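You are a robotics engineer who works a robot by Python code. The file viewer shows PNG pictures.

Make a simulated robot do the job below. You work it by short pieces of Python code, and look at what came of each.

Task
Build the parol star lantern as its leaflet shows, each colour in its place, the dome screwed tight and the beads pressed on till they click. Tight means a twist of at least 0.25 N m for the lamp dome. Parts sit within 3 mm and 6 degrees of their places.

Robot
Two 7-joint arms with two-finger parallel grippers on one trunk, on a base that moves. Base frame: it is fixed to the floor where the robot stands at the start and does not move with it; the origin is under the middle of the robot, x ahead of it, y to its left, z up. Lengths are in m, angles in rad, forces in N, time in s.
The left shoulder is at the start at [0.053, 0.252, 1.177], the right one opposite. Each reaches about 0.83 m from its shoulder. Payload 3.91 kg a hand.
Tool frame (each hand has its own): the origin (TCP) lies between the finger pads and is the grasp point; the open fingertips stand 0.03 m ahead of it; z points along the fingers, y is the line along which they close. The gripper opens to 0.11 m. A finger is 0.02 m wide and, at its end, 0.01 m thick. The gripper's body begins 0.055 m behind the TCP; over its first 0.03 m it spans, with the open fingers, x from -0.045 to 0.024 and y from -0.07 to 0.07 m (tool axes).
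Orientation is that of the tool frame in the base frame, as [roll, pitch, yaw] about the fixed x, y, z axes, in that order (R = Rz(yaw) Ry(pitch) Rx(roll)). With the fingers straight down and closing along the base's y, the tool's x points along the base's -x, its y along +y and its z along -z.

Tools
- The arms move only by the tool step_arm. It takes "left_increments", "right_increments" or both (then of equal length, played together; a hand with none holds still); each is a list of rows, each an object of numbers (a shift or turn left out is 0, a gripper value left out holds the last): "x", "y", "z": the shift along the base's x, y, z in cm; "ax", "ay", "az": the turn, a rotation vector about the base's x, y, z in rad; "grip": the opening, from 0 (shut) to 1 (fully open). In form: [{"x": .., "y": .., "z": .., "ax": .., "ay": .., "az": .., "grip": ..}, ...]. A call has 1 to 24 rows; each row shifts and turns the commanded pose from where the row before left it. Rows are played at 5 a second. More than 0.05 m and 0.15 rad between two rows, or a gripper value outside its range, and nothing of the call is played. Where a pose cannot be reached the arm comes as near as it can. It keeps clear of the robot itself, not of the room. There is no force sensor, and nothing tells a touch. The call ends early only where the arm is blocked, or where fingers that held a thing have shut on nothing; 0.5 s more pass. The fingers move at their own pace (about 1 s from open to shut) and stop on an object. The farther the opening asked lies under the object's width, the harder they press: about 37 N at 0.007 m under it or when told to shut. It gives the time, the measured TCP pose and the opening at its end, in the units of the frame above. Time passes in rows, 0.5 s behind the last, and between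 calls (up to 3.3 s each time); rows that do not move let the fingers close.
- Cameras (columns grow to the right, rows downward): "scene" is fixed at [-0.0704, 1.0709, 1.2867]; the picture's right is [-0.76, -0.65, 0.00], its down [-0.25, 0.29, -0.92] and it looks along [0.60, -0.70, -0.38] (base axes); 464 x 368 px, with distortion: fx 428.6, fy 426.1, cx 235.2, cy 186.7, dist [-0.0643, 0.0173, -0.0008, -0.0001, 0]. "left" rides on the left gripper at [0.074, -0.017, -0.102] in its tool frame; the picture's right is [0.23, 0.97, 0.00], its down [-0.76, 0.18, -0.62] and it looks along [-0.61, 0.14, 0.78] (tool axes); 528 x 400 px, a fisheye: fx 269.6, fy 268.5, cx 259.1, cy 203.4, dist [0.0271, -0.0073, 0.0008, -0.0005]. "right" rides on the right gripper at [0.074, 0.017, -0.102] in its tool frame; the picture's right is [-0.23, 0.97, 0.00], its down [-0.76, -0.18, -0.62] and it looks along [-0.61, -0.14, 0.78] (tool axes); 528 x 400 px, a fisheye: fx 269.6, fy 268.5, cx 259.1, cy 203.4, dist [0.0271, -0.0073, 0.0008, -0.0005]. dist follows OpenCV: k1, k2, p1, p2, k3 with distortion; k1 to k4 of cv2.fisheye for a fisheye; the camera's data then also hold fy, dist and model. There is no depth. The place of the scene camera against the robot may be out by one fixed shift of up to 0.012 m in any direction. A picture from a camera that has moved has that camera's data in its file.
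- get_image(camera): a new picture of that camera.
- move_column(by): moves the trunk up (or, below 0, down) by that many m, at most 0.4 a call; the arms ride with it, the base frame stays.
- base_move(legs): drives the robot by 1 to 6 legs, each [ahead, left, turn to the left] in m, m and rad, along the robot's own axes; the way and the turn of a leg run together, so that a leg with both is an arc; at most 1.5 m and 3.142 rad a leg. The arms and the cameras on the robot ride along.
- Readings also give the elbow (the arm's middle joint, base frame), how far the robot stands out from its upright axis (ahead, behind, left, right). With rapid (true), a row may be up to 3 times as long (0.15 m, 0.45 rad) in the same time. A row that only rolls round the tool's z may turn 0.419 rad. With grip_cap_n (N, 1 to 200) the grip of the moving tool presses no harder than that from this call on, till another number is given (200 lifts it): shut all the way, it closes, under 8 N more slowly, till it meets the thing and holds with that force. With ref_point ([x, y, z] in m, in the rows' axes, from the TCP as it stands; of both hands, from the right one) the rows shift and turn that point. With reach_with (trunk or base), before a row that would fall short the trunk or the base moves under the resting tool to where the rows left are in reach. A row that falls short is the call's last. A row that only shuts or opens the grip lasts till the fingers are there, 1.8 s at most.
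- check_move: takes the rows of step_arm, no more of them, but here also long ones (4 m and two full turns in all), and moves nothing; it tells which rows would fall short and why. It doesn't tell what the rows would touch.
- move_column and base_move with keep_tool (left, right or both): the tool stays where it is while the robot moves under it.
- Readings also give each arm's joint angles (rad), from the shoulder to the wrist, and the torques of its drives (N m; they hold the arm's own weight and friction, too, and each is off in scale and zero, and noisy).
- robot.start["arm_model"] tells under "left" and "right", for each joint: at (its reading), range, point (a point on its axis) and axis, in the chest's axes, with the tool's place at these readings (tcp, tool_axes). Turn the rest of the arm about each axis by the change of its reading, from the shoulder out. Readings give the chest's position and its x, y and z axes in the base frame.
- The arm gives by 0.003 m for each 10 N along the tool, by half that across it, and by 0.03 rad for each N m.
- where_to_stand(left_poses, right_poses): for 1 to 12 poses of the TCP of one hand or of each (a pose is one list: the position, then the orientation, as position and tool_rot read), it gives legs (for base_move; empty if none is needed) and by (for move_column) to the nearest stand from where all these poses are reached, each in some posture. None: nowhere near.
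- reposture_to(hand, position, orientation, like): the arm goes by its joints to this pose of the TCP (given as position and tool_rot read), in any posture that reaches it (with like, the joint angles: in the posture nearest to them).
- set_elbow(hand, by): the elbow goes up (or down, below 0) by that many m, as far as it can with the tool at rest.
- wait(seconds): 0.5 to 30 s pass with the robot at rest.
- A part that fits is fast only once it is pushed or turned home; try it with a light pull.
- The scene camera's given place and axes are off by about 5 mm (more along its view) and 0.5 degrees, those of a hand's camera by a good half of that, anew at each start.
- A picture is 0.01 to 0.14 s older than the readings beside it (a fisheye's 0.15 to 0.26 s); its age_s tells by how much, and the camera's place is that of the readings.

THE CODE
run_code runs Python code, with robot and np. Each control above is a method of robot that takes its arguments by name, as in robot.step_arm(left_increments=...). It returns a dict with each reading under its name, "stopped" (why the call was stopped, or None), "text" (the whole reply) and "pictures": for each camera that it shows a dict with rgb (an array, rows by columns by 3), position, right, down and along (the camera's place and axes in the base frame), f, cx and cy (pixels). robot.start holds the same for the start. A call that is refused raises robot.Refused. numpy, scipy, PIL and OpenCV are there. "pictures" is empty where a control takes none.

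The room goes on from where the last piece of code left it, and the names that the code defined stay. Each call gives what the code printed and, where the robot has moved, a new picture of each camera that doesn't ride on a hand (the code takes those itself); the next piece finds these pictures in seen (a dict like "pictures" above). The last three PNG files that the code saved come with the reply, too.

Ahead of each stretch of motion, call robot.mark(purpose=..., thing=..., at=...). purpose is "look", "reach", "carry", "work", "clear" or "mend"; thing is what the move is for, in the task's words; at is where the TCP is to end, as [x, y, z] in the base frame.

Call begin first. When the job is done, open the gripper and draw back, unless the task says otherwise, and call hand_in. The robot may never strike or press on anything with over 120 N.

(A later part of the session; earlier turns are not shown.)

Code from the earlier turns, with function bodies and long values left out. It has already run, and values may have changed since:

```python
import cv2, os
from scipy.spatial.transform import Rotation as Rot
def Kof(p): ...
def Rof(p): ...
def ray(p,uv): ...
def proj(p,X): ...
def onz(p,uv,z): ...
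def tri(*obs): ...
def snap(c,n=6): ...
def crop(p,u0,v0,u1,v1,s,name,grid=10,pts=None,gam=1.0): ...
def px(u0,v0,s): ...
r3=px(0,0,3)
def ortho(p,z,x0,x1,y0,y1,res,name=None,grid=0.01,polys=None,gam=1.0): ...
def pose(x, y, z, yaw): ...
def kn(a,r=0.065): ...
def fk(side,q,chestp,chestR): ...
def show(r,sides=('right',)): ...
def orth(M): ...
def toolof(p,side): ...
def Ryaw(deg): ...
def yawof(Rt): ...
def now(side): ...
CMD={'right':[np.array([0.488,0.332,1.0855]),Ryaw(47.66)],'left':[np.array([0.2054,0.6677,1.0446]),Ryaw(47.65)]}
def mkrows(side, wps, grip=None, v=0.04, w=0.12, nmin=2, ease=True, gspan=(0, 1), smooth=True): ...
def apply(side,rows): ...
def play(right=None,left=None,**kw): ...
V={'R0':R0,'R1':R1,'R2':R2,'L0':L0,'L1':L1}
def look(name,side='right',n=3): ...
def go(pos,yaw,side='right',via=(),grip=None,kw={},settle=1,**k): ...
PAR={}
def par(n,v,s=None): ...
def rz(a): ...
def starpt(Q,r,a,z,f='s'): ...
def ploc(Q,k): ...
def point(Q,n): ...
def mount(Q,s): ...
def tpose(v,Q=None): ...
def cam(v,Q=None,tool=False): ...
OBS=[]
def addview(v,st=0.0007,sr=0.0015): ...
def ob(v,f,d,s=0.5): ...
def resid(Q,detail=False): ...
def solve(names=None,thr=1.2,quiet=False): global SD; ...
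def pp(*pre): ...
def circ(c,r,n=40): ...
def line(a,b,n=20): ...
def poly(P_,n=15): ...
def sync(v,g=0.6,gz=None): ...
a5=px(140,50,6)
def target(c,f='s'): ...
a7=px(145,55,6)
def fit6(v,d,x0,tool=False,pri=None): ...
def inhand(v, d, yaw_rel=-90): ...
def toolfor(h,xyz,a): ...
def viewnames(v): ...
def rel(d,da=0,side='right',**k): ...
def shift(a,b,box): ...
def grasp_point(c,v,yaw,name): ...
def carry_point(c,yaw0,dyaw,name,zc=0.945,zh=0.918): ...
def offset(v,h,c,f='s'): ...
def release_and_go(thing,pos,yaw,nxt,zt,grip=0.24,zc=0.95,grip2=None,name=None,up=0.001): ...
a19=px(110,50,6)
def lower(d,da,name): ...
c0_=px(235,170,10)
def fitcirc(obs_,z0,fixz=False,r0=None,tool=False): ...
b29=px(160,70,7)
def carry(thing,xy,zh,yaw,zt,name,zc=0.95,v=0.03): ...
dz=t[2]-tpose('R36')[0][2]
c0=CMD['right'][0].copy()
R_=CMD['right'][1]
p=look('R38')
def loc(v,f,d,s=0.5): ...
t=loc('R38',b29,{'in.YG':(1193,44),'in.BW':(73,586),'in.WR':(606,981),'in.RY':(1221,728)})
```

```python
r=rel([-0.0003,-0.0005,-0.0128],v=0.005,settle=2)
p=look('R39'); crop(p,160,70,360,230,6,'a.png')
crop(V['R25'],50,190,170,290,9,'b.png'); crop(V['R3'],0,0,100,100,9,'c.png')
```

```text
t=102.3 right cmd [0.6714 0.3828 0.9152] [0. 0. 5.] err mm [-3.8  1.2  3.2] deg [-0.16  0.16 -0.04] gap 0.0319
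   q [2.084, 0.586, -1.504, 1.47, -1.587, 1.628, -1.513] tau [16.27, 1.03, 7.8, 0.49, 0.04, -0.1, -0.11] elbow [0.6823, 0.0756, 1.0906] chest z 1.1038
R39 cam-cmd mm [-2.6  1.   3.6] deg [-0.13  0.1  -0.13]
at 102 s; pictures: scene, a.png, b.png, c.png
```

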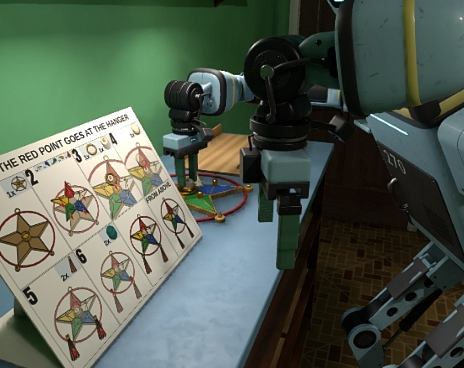

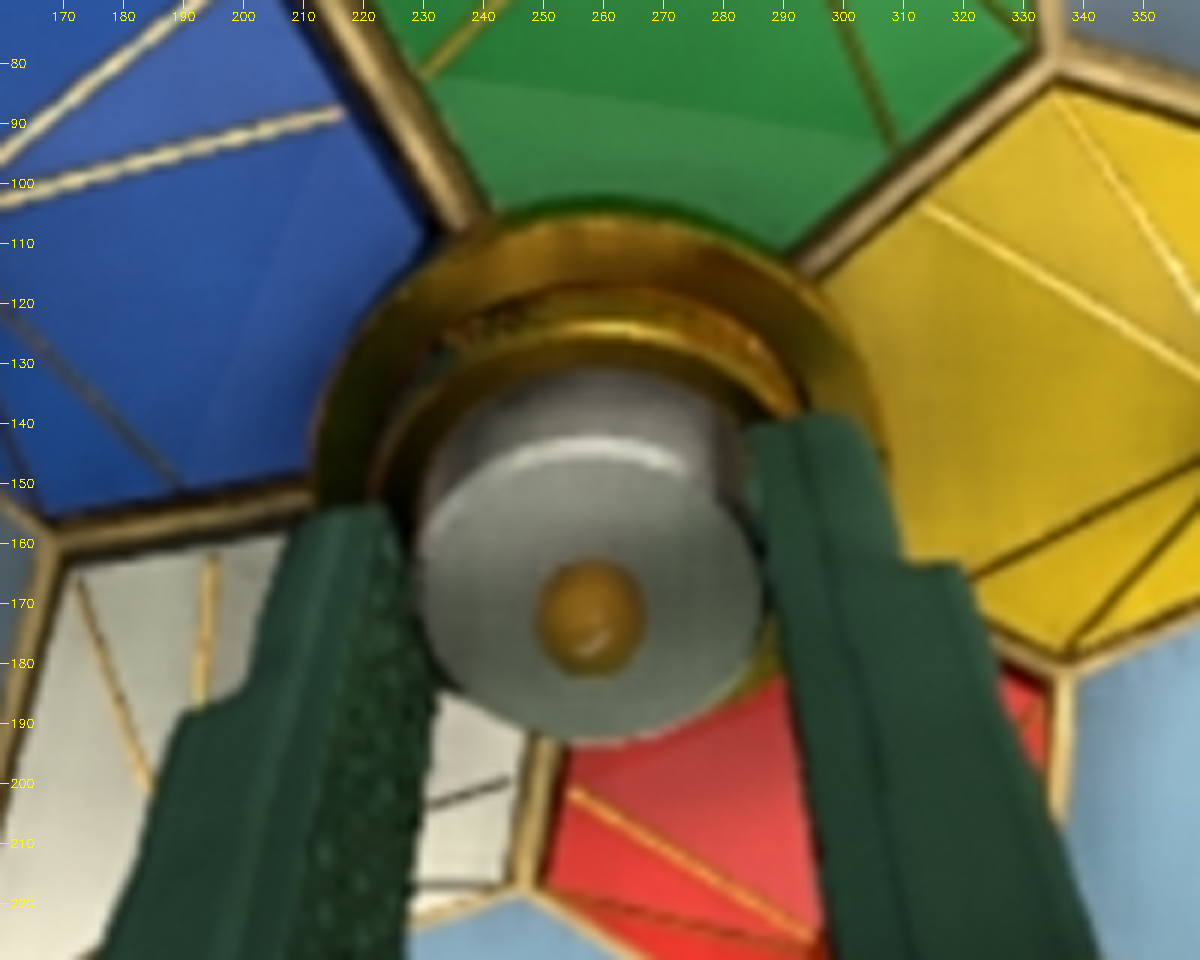

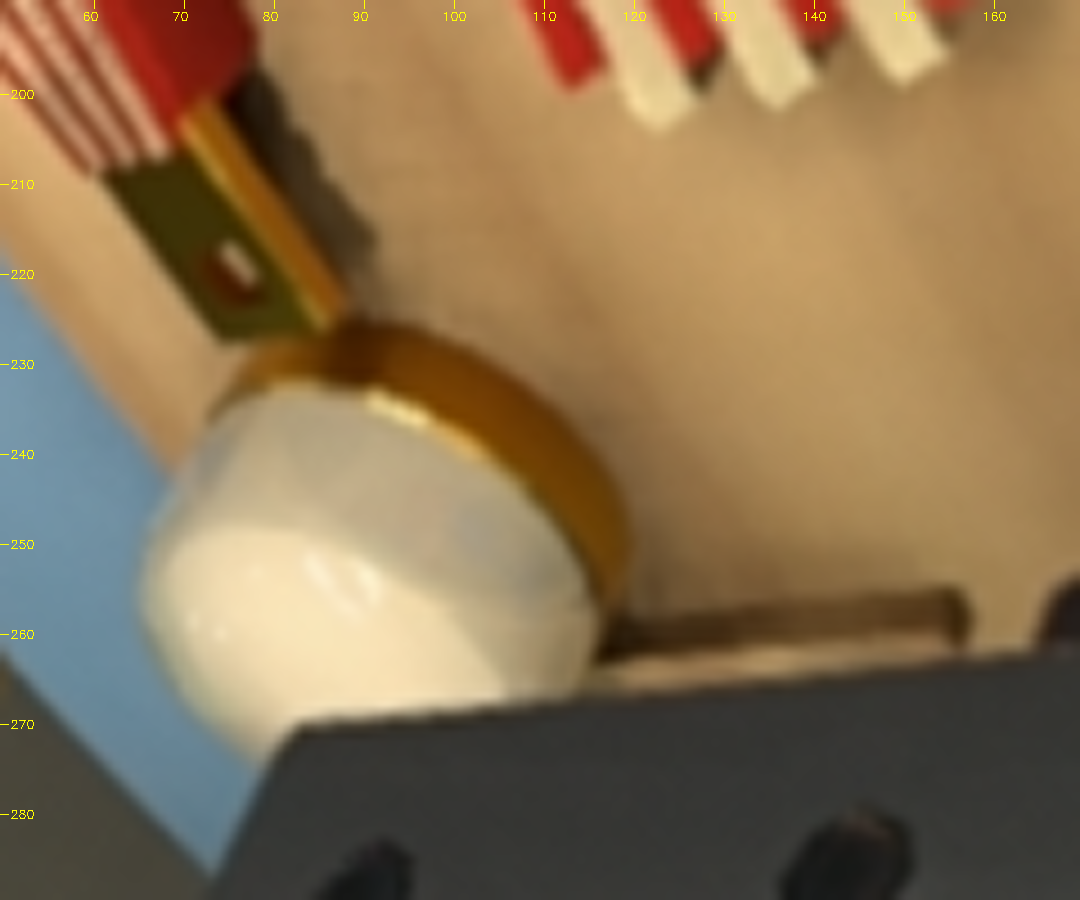

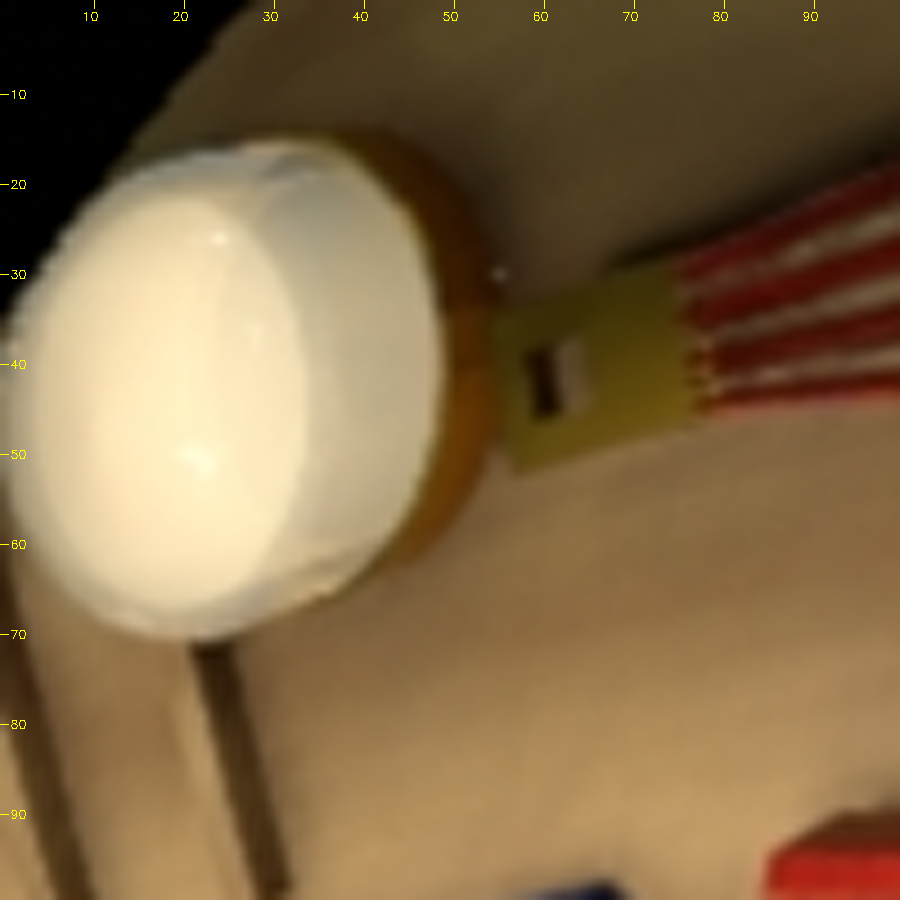

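```python
fl=fitcirc([('R32',b29,[(510,585),(560,662),(630,700),(700,709),(780,697),(850,655)]),
 ('R7',a7,[(1200,478),(1270,508),(1340,495),(1405,440),(1438,360),(1425,290)]),
 ('R15',a5,[(1250,605),(1320,641),(1400,628),(1470,572),(1506,490),(1497,430)]),
 ('R19',a19,[(153,700),(180,770),(240,822),(310,841),(380,832)]),
 ('R27',a19,[(180,620),(205,695),(265,745),(340,763),(410,745)])],0.869)
print(PAR['zh']-fl[2])
b25=px(50,190,9); c3d=px(0,0,9)
d1=fitcirc([('R25',b25,[(220,415),(270,388),(340,388),(420,415),(500,470),(565,545),(595,610)]),('R3',c3d,[(330,152),(400,215),(435,300),(445,390),(430,480),(385,555)]),('R0',c0_,[(700,230),(745,160),(840,120),(920,130),(975,180)])],0.872)
d0=fitcirc([('R25',b25,[(370,322),(450,340),(530,390),(600,465),(631,540)]),('R3',c3d,[(410,145),(470,210),(500,310),(495,440),(455,520)]),('R0',c0_,[(730,130),(790,92),(850,80),(920,98),(965,135)])],0.862)
d2=fitcirc([('R25',b25,[(180,545),(250,525),(340,545),(430,600),(500,685)]),('R3',c3d,[(170,198),(250,235),(295,320),(308,420),(285,520),(220,595)]),('R0',c0_,[(735,300),(765,235),(850,195),(930,200),(980,250)])],0.892)
```

```text
circle [0.6699 0.384  0.8705 0.017 ] rms mm 0.33
0.012144195228405708
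circle [ 0.6594 -0.034   0.8723  0.0265] rms mm 0.63
circle [ 0.6595 -0.034   0.8613  0.0268] rms mm 0.35
circle [ 0.6592 -0.0344  0.8897  0.0225] rms mm 0.49
at 102 s; pictures: none, as the robot has not moved
```

```python
p=release_and_go('lamp',(d1[0],d1[1],0.942),50,'lamp dome',0.903,name='R40',grip=0.42,grip2=0.63,up=0.003,zc=0.962); crop(p,0,0,528,300,3,'a.png',50); crop(p,160,70,360,230,7,'b.png')
```

```text
t=102.8 right cmd [0.6714 0.3828 0.9182] [0. 0. 5.] err mm [-3.4 -0.1 -1.8] deg [-0.15  0.04 -0.15] gap 0.0458
   q [2.082, 0.586, -1.506, 1.471, -1.588, 1.628, -1.511] tau [18.44, 0.48, 9.42, 1.23, 0.2, -0.19, -0.09] elbow [0.6847, 0.0758, 1.0919] chest z 1.1037
t=106.3 right cmd [ 0.6594 -0.034   0.942 ] [ 0.  0. 50.] err mm [-2.3  1.9  0. ] deg [-0.07  0.18 -0.12] gap 0.0689
   q [2.14, 1.932, -1.449, 2.382, -1.463, 1.695, -2.724] tau [1.32, -0.89, 8.02, -0.11, 0.21, -0.06, -0.05] elbow [0.5431, -0.3159, 1.0923] chest z 1.1024
R40 cam-cmd mm [-0.2  0.   1. ] deg [-0.11  0.11 -0.08]
at 106 s; pictures: scene, a.png, b.png
```

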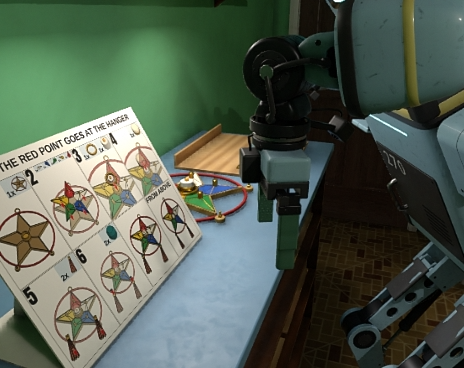

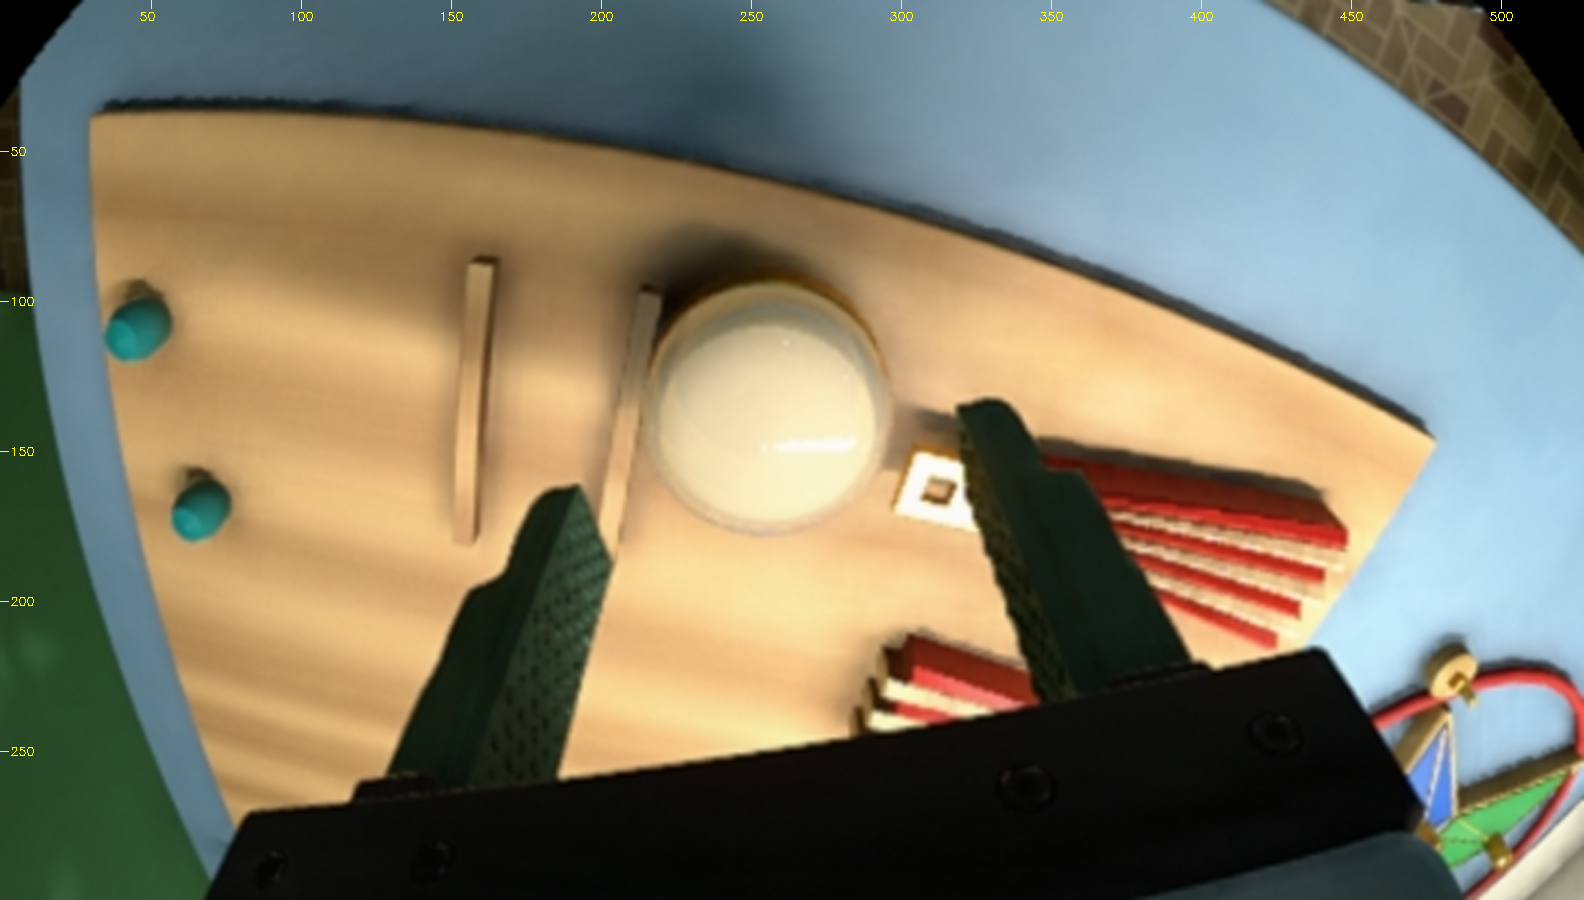

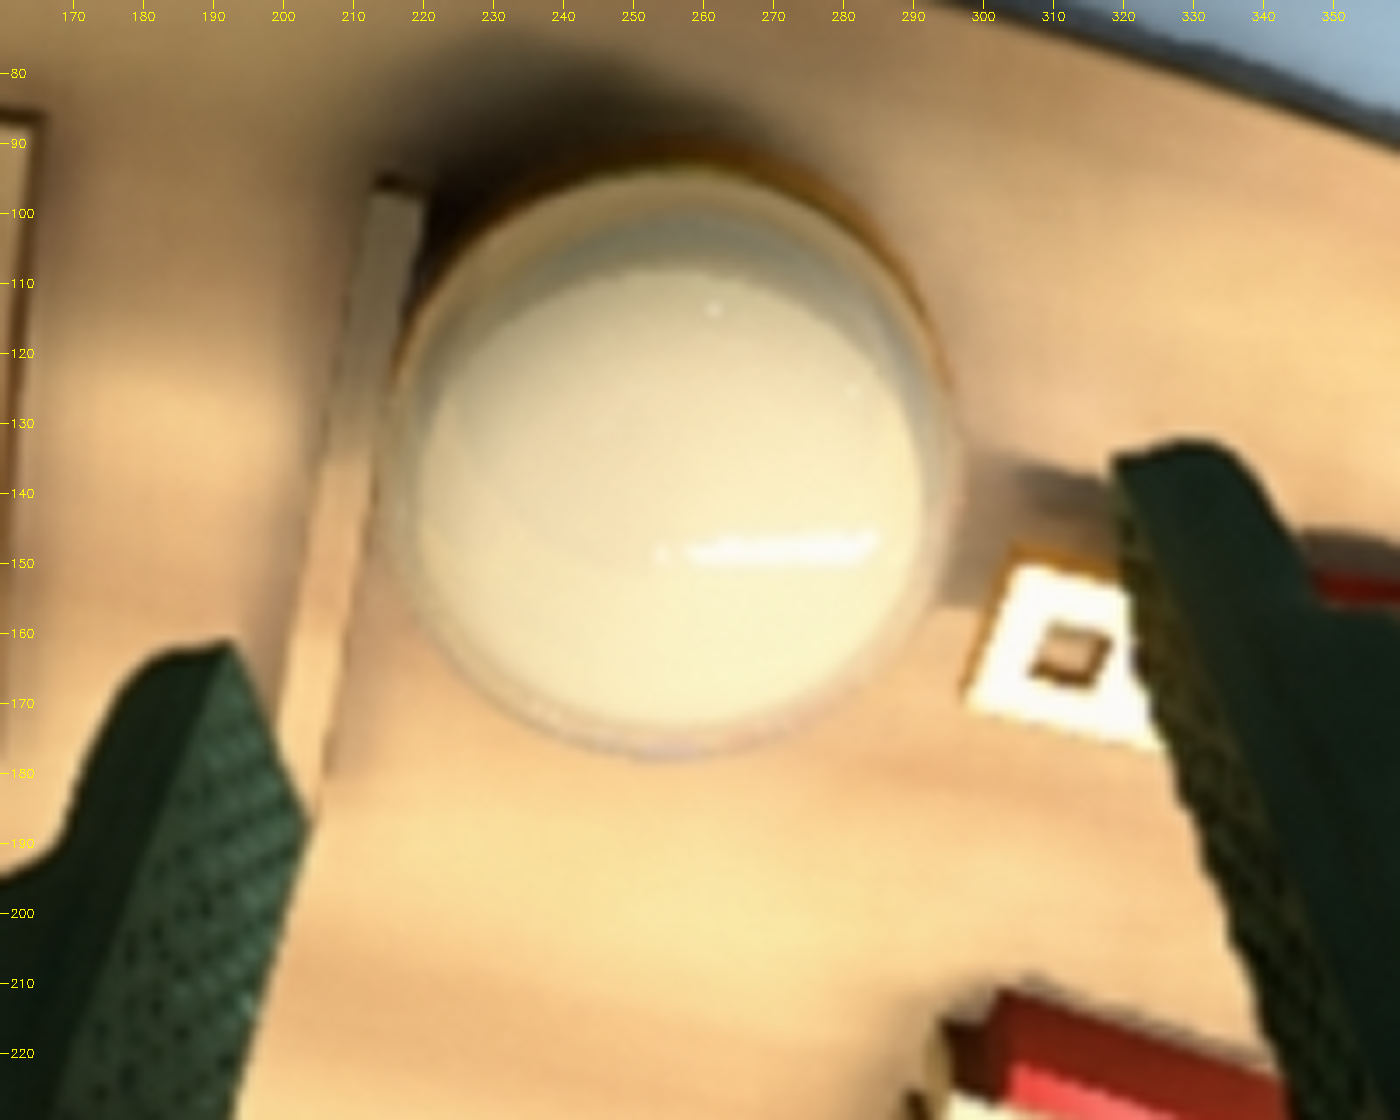

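```python
addview('R40')
d2b=fitcirc([('R40',b29,[(420,480),(450,375),(540,298),(675,268),(800,298),(890,390),(922,500)])],0.8897,True)
d1b=fitcirc([('R40',b29,[(405,350),(470,250),(570,187),(685,167),(800,195),(890,275),(940,370)])],0.8723,True)
c=(d2b[:2]+d1b[:2]+d1[:2])/3
e=onz(cam('R40'),b29(1012,567),0.877); el=rz(np.radians(-50))@(e-np.r_[c,0]); print(c,'tassel corner in hand frame',el)
if el[0]>0.014:
    sync('R40',0.7)
    rows=mkrows('right',[((*c,0.9015),Ryaw(50))],v=0.014)+[{'x':0.0},{'grip':0.0}]
    r=play(right=rows,grip_cap_n=15); p=look('R41'); crop(p,160,70,360,230,6,'a.png')
    hc=point(PAR,'hub')
    if 0.048<r['right_finger_gap']<0.056:
        p=carry('lamp dome',hc[:2]+[0.001,0],0.946,80,0.92,'R42',zc=0.968); crop(p,160,60,360,230,7,'b.png'); crop(p,0,0,528,300,3,'c.png',50)
```

```text
circle [ 0.6589 -0.0365  0.8897  0.0227] rms mm 0.17
circle [ 0.6591 -0.0364  0.8723  0.027 ] rms mm 0.21
[ 0.6591 -0.0356] tassel corner in hand frame [0.0191 0.0299 0.877 ]
t=108.7 right cmd [ 0.6591 -0.0356  0.9015] [ 0.  0. 50.] err mm [-2.4  0.9 -0.2] deg [-0.15  0.08  0.05] gap 0.0544
   q [2.066, 1.953, -1.552, 2.396, -1.571, 1.555, -2.742] tau [1.39, 0.73, 8.0, 0.75, 0.18, -0.18, -0.09] elbow [0.5392, -0.3222, 1.0952] chest z 1.1024
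R41 cam-cmd mm [-1.2 -0.1 -0.4] deg [-0.24 -0.02  0.19]
t=113.0 right cmd [0.6709 0.3839 0.946 ] [ 0.  0. 80.] err mm [-2.4  0.7 -2.7] deg [ 0.04 -0.1   0.13] gap 0.0543
   q [2.105, 0.579, -1.464, 1.459, -1.578, 1.681, -2.829] tau [18.71, -0.27, 9.36, 0.91, 0.26, -0.11, -0.07] elbow [0.6819, 0.077, 1.1005] chest z 1.1047
R42 cam-cmd mm [-1.9  0.2 -2.3] deg [0.04 0.03 0.17]
at 113 s; pictures: scene, a.png, b.png, c.png
```

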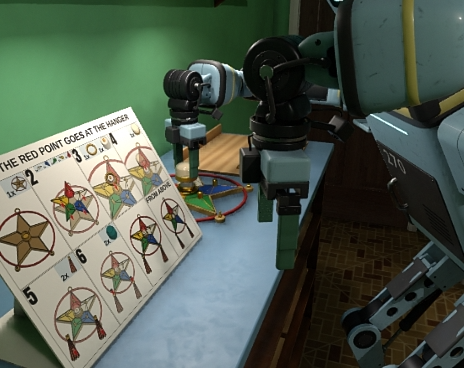

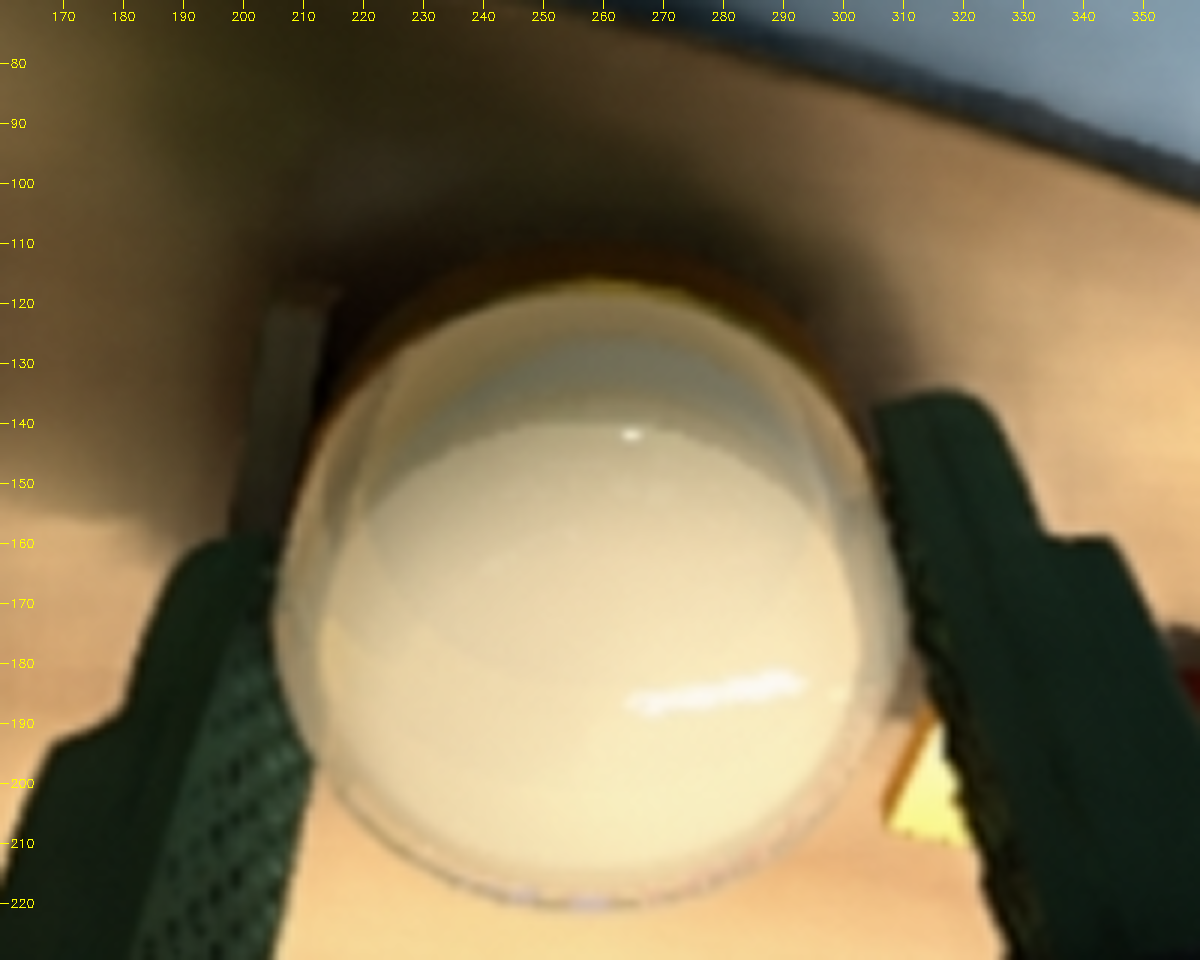

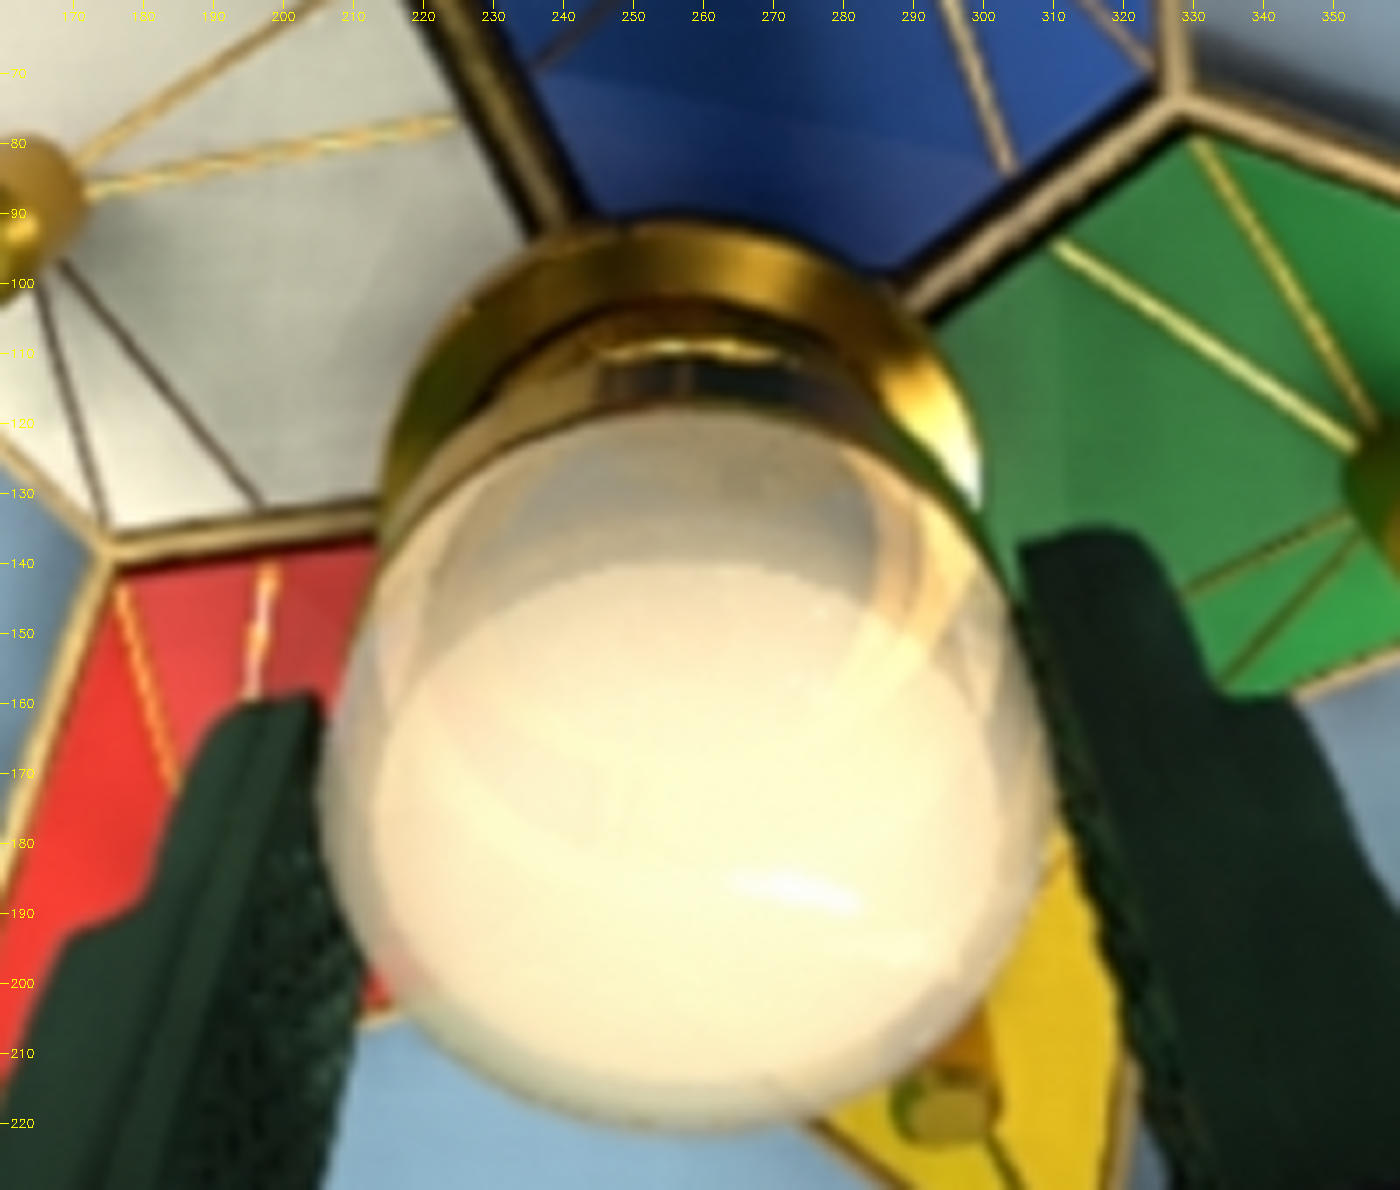

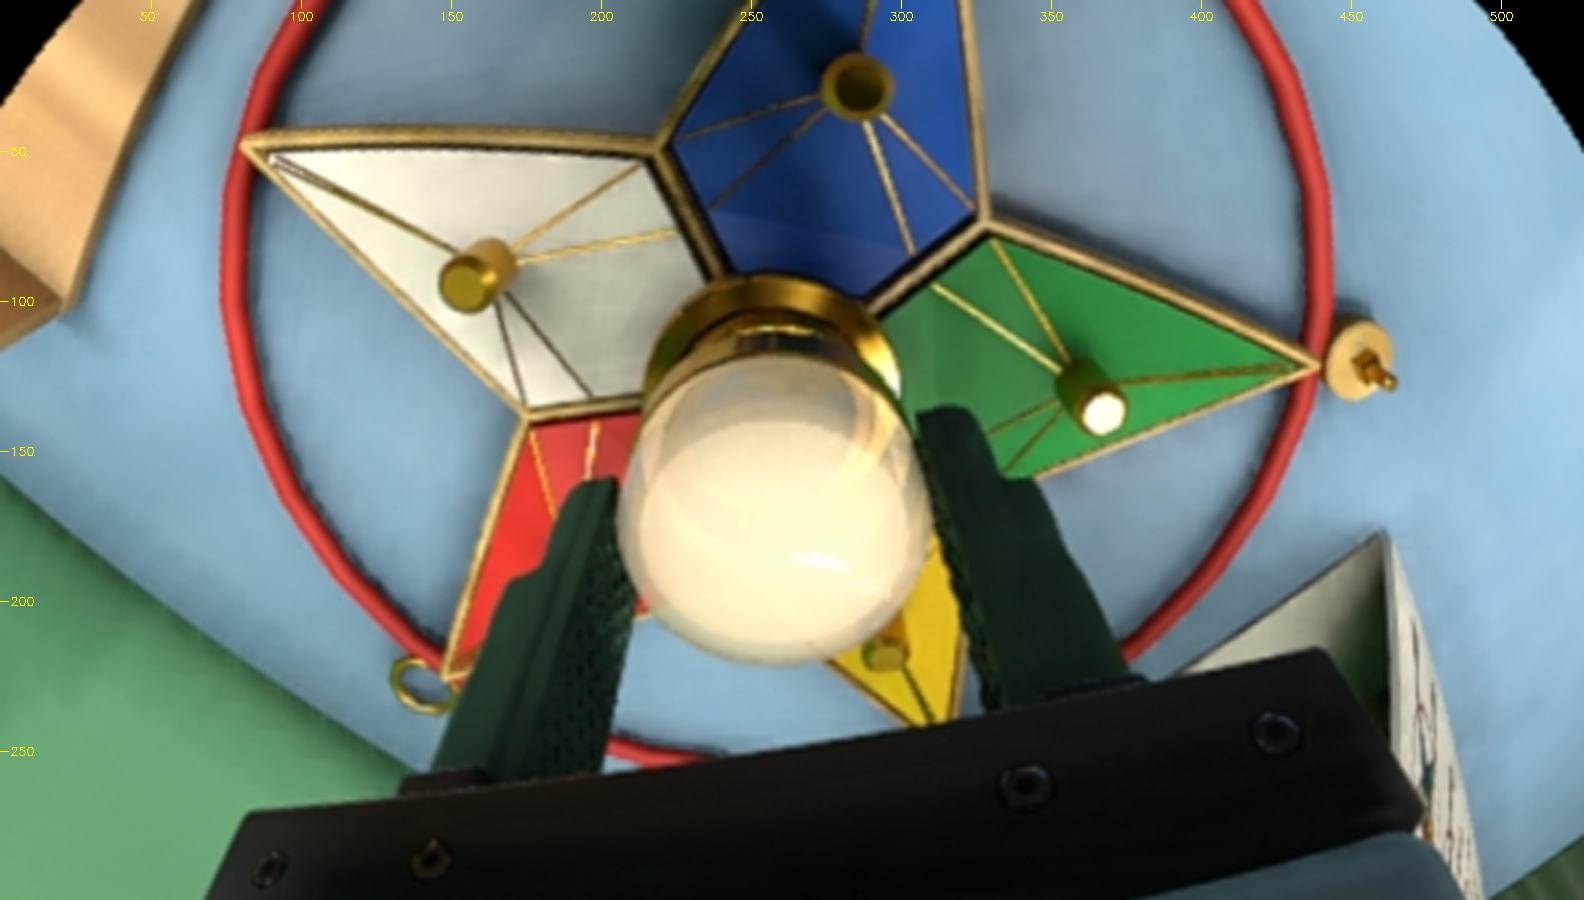

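```python
b42=px(160,60,7); a41=px(160,70,6)
addview('R42',0.001)
ob('R42',r3,{'in.BW':(657,152),'tip.W':(241,147),'tip.G':(1319,368),'tip.R':(445,681),'post.G':(1360,360),'pin.G':(1391,383)},0.6)
t=loc('R42',b42,{'in.GB':(1178,108),'in.WR':(106,554)})
dz=t[2]-tpose('R41')[0][2]; print(dz)
a=fitcirc([('R42',b42,[(372,820),(400,705),(480,620),(580,576),(690,562),(800,580),(900,635),(975,725),(1000,820)])],0.8897+dz,True)
b=fitcirc([('R42',b42,[(385,560),(450,480),(560,422),(690,402),(820,425),(930,490),(1000,590)])],0.8723+dz,True)
c_=fitcirc([('R42',a41,[(400,330),(480,270),(600,242),(720,270),(800,335)])],0.8616+dz,True,0.027)
print(point(PAR,'hub'))
```

```text
R42 tool [0.6699 0.3839 0.9443] corr [ 0.9308 -0.2448  0.5471] res 0.8
0.04315027662188364
circle [0.67   0.3839 0.9329 0.0227] rms mm 0.12
circle [0.6698 0.3833 0.9155 0.027 ] rms mm 0.1
circle [0.669  0.3842 0.9048 0.027 ] rms mm 0.45
[0.6699 0.3839 0.8827]
at 113 s; pictures: none, as the robot has not moved
```

```python
r=play(right=[{'z':-0.5},{'z':-0.7,'x':-0.02},{'z':-0.6},{'z':-0.35},{'z':-0.3},{'x':0},{'x':0}])
p=look('R43'); crop(p,160,60,360,230,7,'b.png')
def zoomscene(name='c.png',box=(165,150,225,205),s=16):
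    S=snap('scene',6); crop(S,*box,s,name,5); return S
S43=zoomscene()
```

```text
t=114.5 right cmd [0.6707 0.3839 0.9215] [ 0.  0. 80.] err mm [-1.5 -0.5  1.2] deg [ 0.03 -0.16  0.13] gap 0.0543
   q [2.07, 0.583, -1.477, 1.466, -1.602, 1.648, -2.827] tau [16.79, -0.56, 8.3, 1.56, 0.34, -0.84, -0.07] elbow [0.6816, 0.0756, 1.091] chest z 1.1032
R43 cam-cmd mm [-0.1  1.4  0.6] deg [ 0.01 -0.1   0.12]
at 115 s; pictures: scene, b.png, c.png
```

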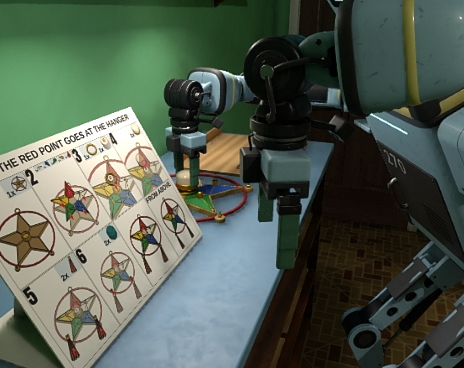

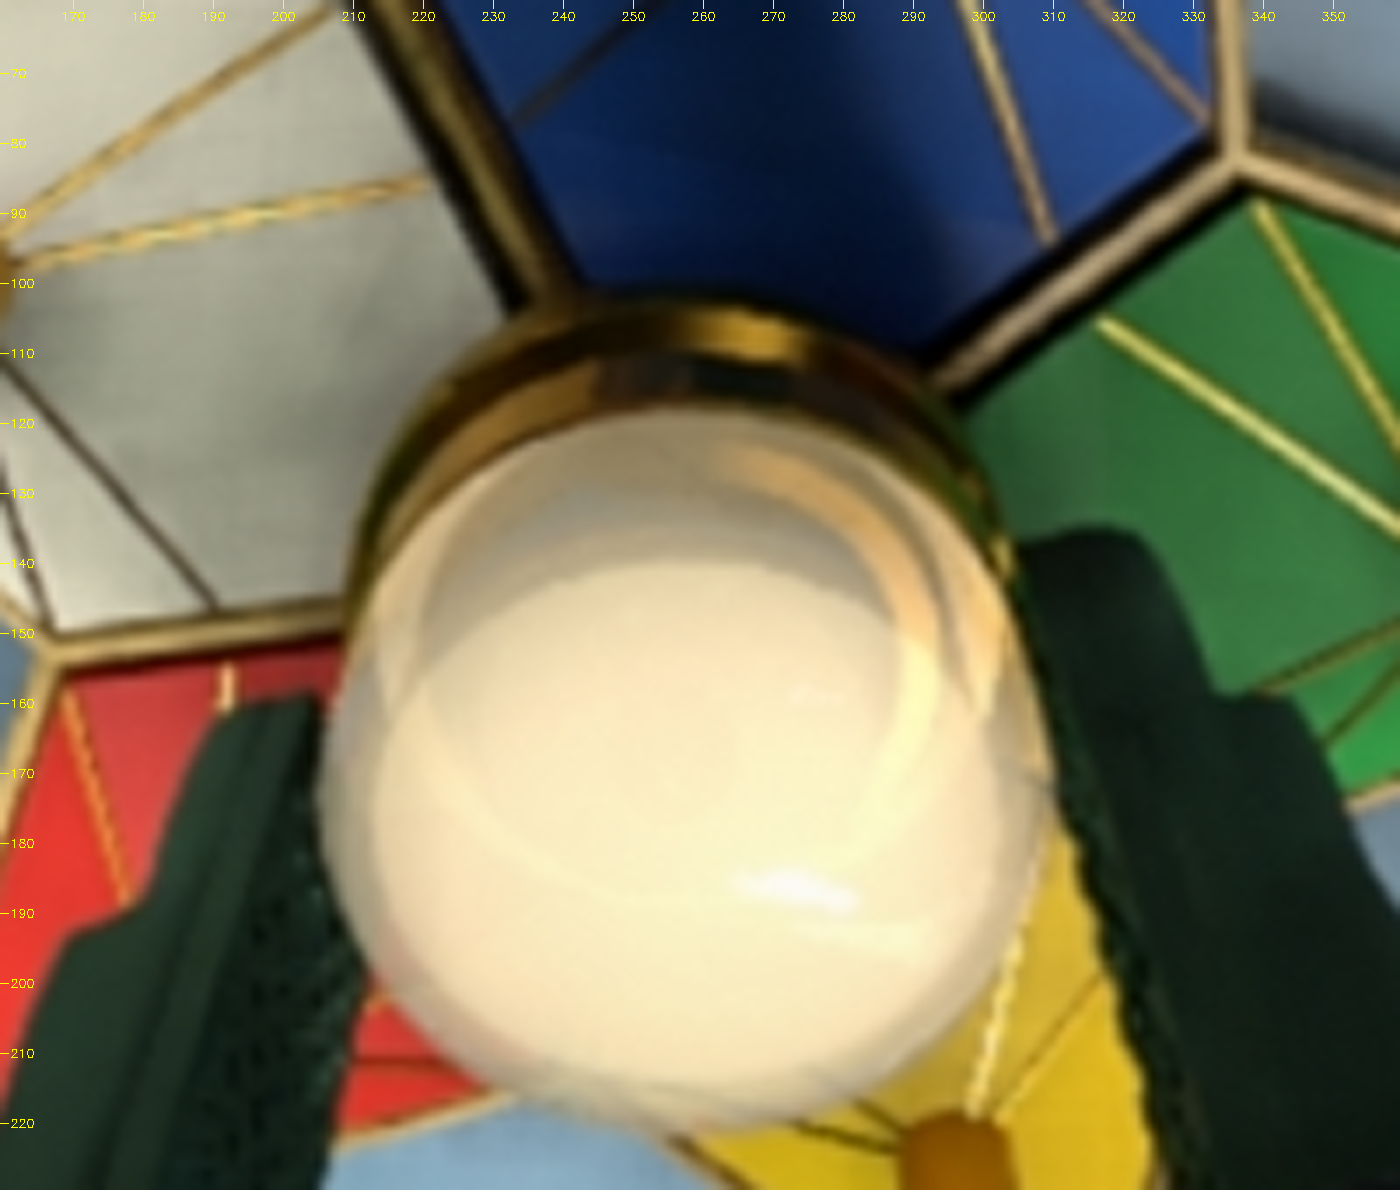

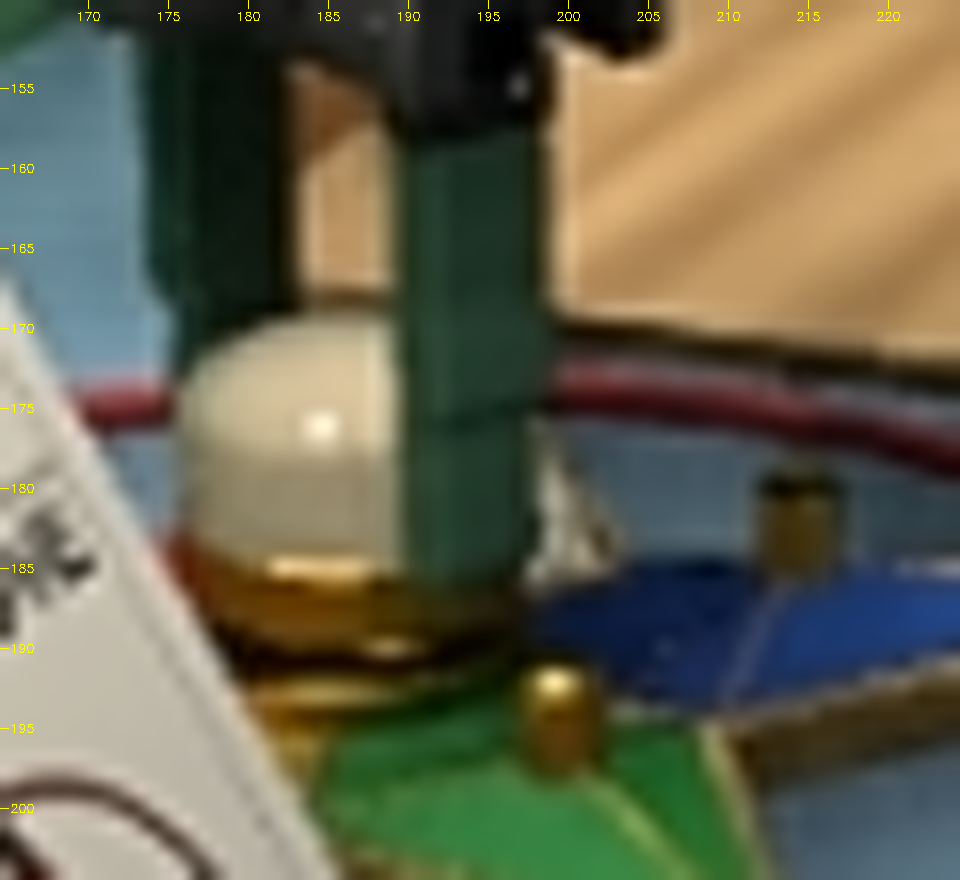

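```python
crop(V['R43'],0,0,528,300,3,'c.png',50)
# automatic localisation against a reference view by matching patches round the star's corners
def patch(c,X,half=0.009,res=0.0004,ang=0):
    g=np.arange(-half,half+1e-9,res); A,B=np.meshgrid(g,g,indexing='ij'); Pw=X+np.stack([A,B,0*A],-1)@rz(ang).T
    uv=proj(c,Pw).astype(np.float32); return cv2.remap(c['rgb'],uv[...,0],uv[...,1],cv2.INTER_CUBIC).astype(np.float32),uv
def jac(side,r):
    cp=np.array(r['chest position']); cR=np.array(r['chest axes']).T; q=np.array(r[side+'_joint angles']); t,Rt,pts=fk(side,q,cp,cR); J=np.zeros((6,7)); Jp=np.zeros((3,7))
    for i in range(7):
        q2=q.copy(); q2[i]+=1e-5; t2,R2_,p2=fk(side,q2,cp,cR); J[:3,i]=(t2-t)/1e-5; J[3:,i]=Rot.from_matrix(orth(R2_)@orth(Rt).T).as_rotvec()/1e-5
    return J
def force(r,base,side='right'):
    J=jac(side,r); d=np.array(r[side+'_joint torques'])-np.array(base); w=1/np.array([.35,.5,.25,.2,.06,.06,.03])
    A=np.vstack([-J.T*w[:,None],np.diag([0,0,0,1/.1,1/.1,0])]); F=np.linalg.lstsq(A,np.r_[d*w,np.zeros(6)],rcond=None)[0]
    print('force on tool',F[:3].round(1),'torque',F[3:].round(2)); return F
BASE=np.mean([V[v]['read']['right_joint torques'] for v in ['R32','R33','R34','R37','R42']],0); print(BASE)
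force(r,BASE); force(V['R39']['read'],BASE);
```

```text
[18.96   0.184  9.434  0.942  0.236 -0.162 -0.082]
force on tool [ 1.4 -3.1  5. ] torque [-0.05  0.05  0.01]
force on tool [-1.3  0.3  5.1] torque [-0.02 -0.04 -0.03]
at 115 s; pictures: c.png
```

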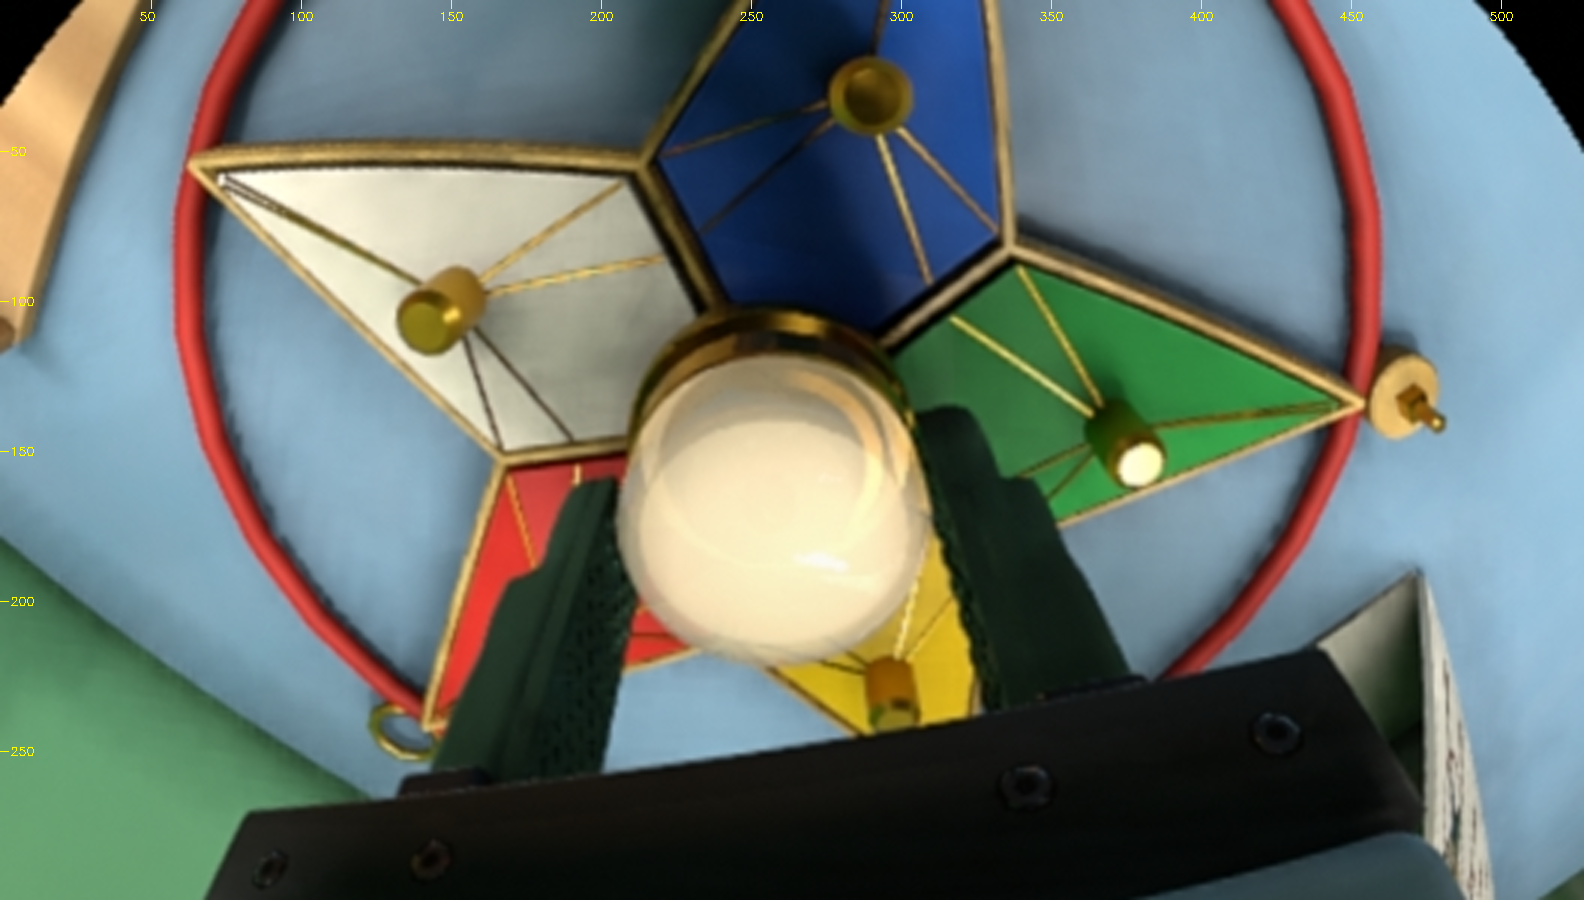

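```python
addview('R43',0.001)
ob('R43',r3,{'in.BW':(641,168),'tip.W':(190,165),'tip.G':(1363,404),'tip.R':(426,728),'post.G':(1405,395),'pin.G':(1440,424)},0.6)
t=loc('R43',b42,{'in.GB':(1237,164),'in.WR':(47,657)})
def turn(deg,dz,dxy=(0,0),step=20,settle=2,**kw):
    n=int(np.ceil(abs(deg)/step))
    rows=[{'az':float(np.radians(deg)/n),'z':dz*100/n,'x':dxy[0]*100/n,'y':dxy[1]*100/n} for i in range(n)]+[{'x':0.0}]*settle
    r=play(right=rows,**kw); force(r,BASE); return r
robot.mark(purpose='work',thing='lamp dome',at=[*hc[:2],0.913])
try:
    r=turn(-100,-0.001,(0,-0.0007))
except robot.Refused as e:
    print(e); r=turn(-100,-0.001,(0,-0.0007),step=8.4)
p=look('R44'); crop(p,0,0,528,300,3,'b.png',50); S44=zoomscene()
```

```text
R43 tool [0.6697 0.3834 0.9227] corr [-0.8676 -1.9028  0.5999] res 1.3
t=116.0 right cmd [0.6707 0.3832 0.9205] [  0.   0. -20.] err mm [-2.   1.4  0.5] deg [-0.03  0.01  0.2 ] gap 0.0543
   q [2.068, 0.583, -1.468, 1.468, -1.606, 1.655, -1.082] tau [16.05, -0.11, 7.91, 1.81, 0.49, 0.01, -0.01] elbow [0.6816, 0.0772, 1.0827] chest z 1.1026
force on tool [2.1 1.2 4.7] torque [-0.02  0.12  0.07]
R44 cam-cmd mm [-2.   1.1  0.4] deg [ 0.01 -0.03  0.36]
at 116 s; pictures: scene, b.png, c.png
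```

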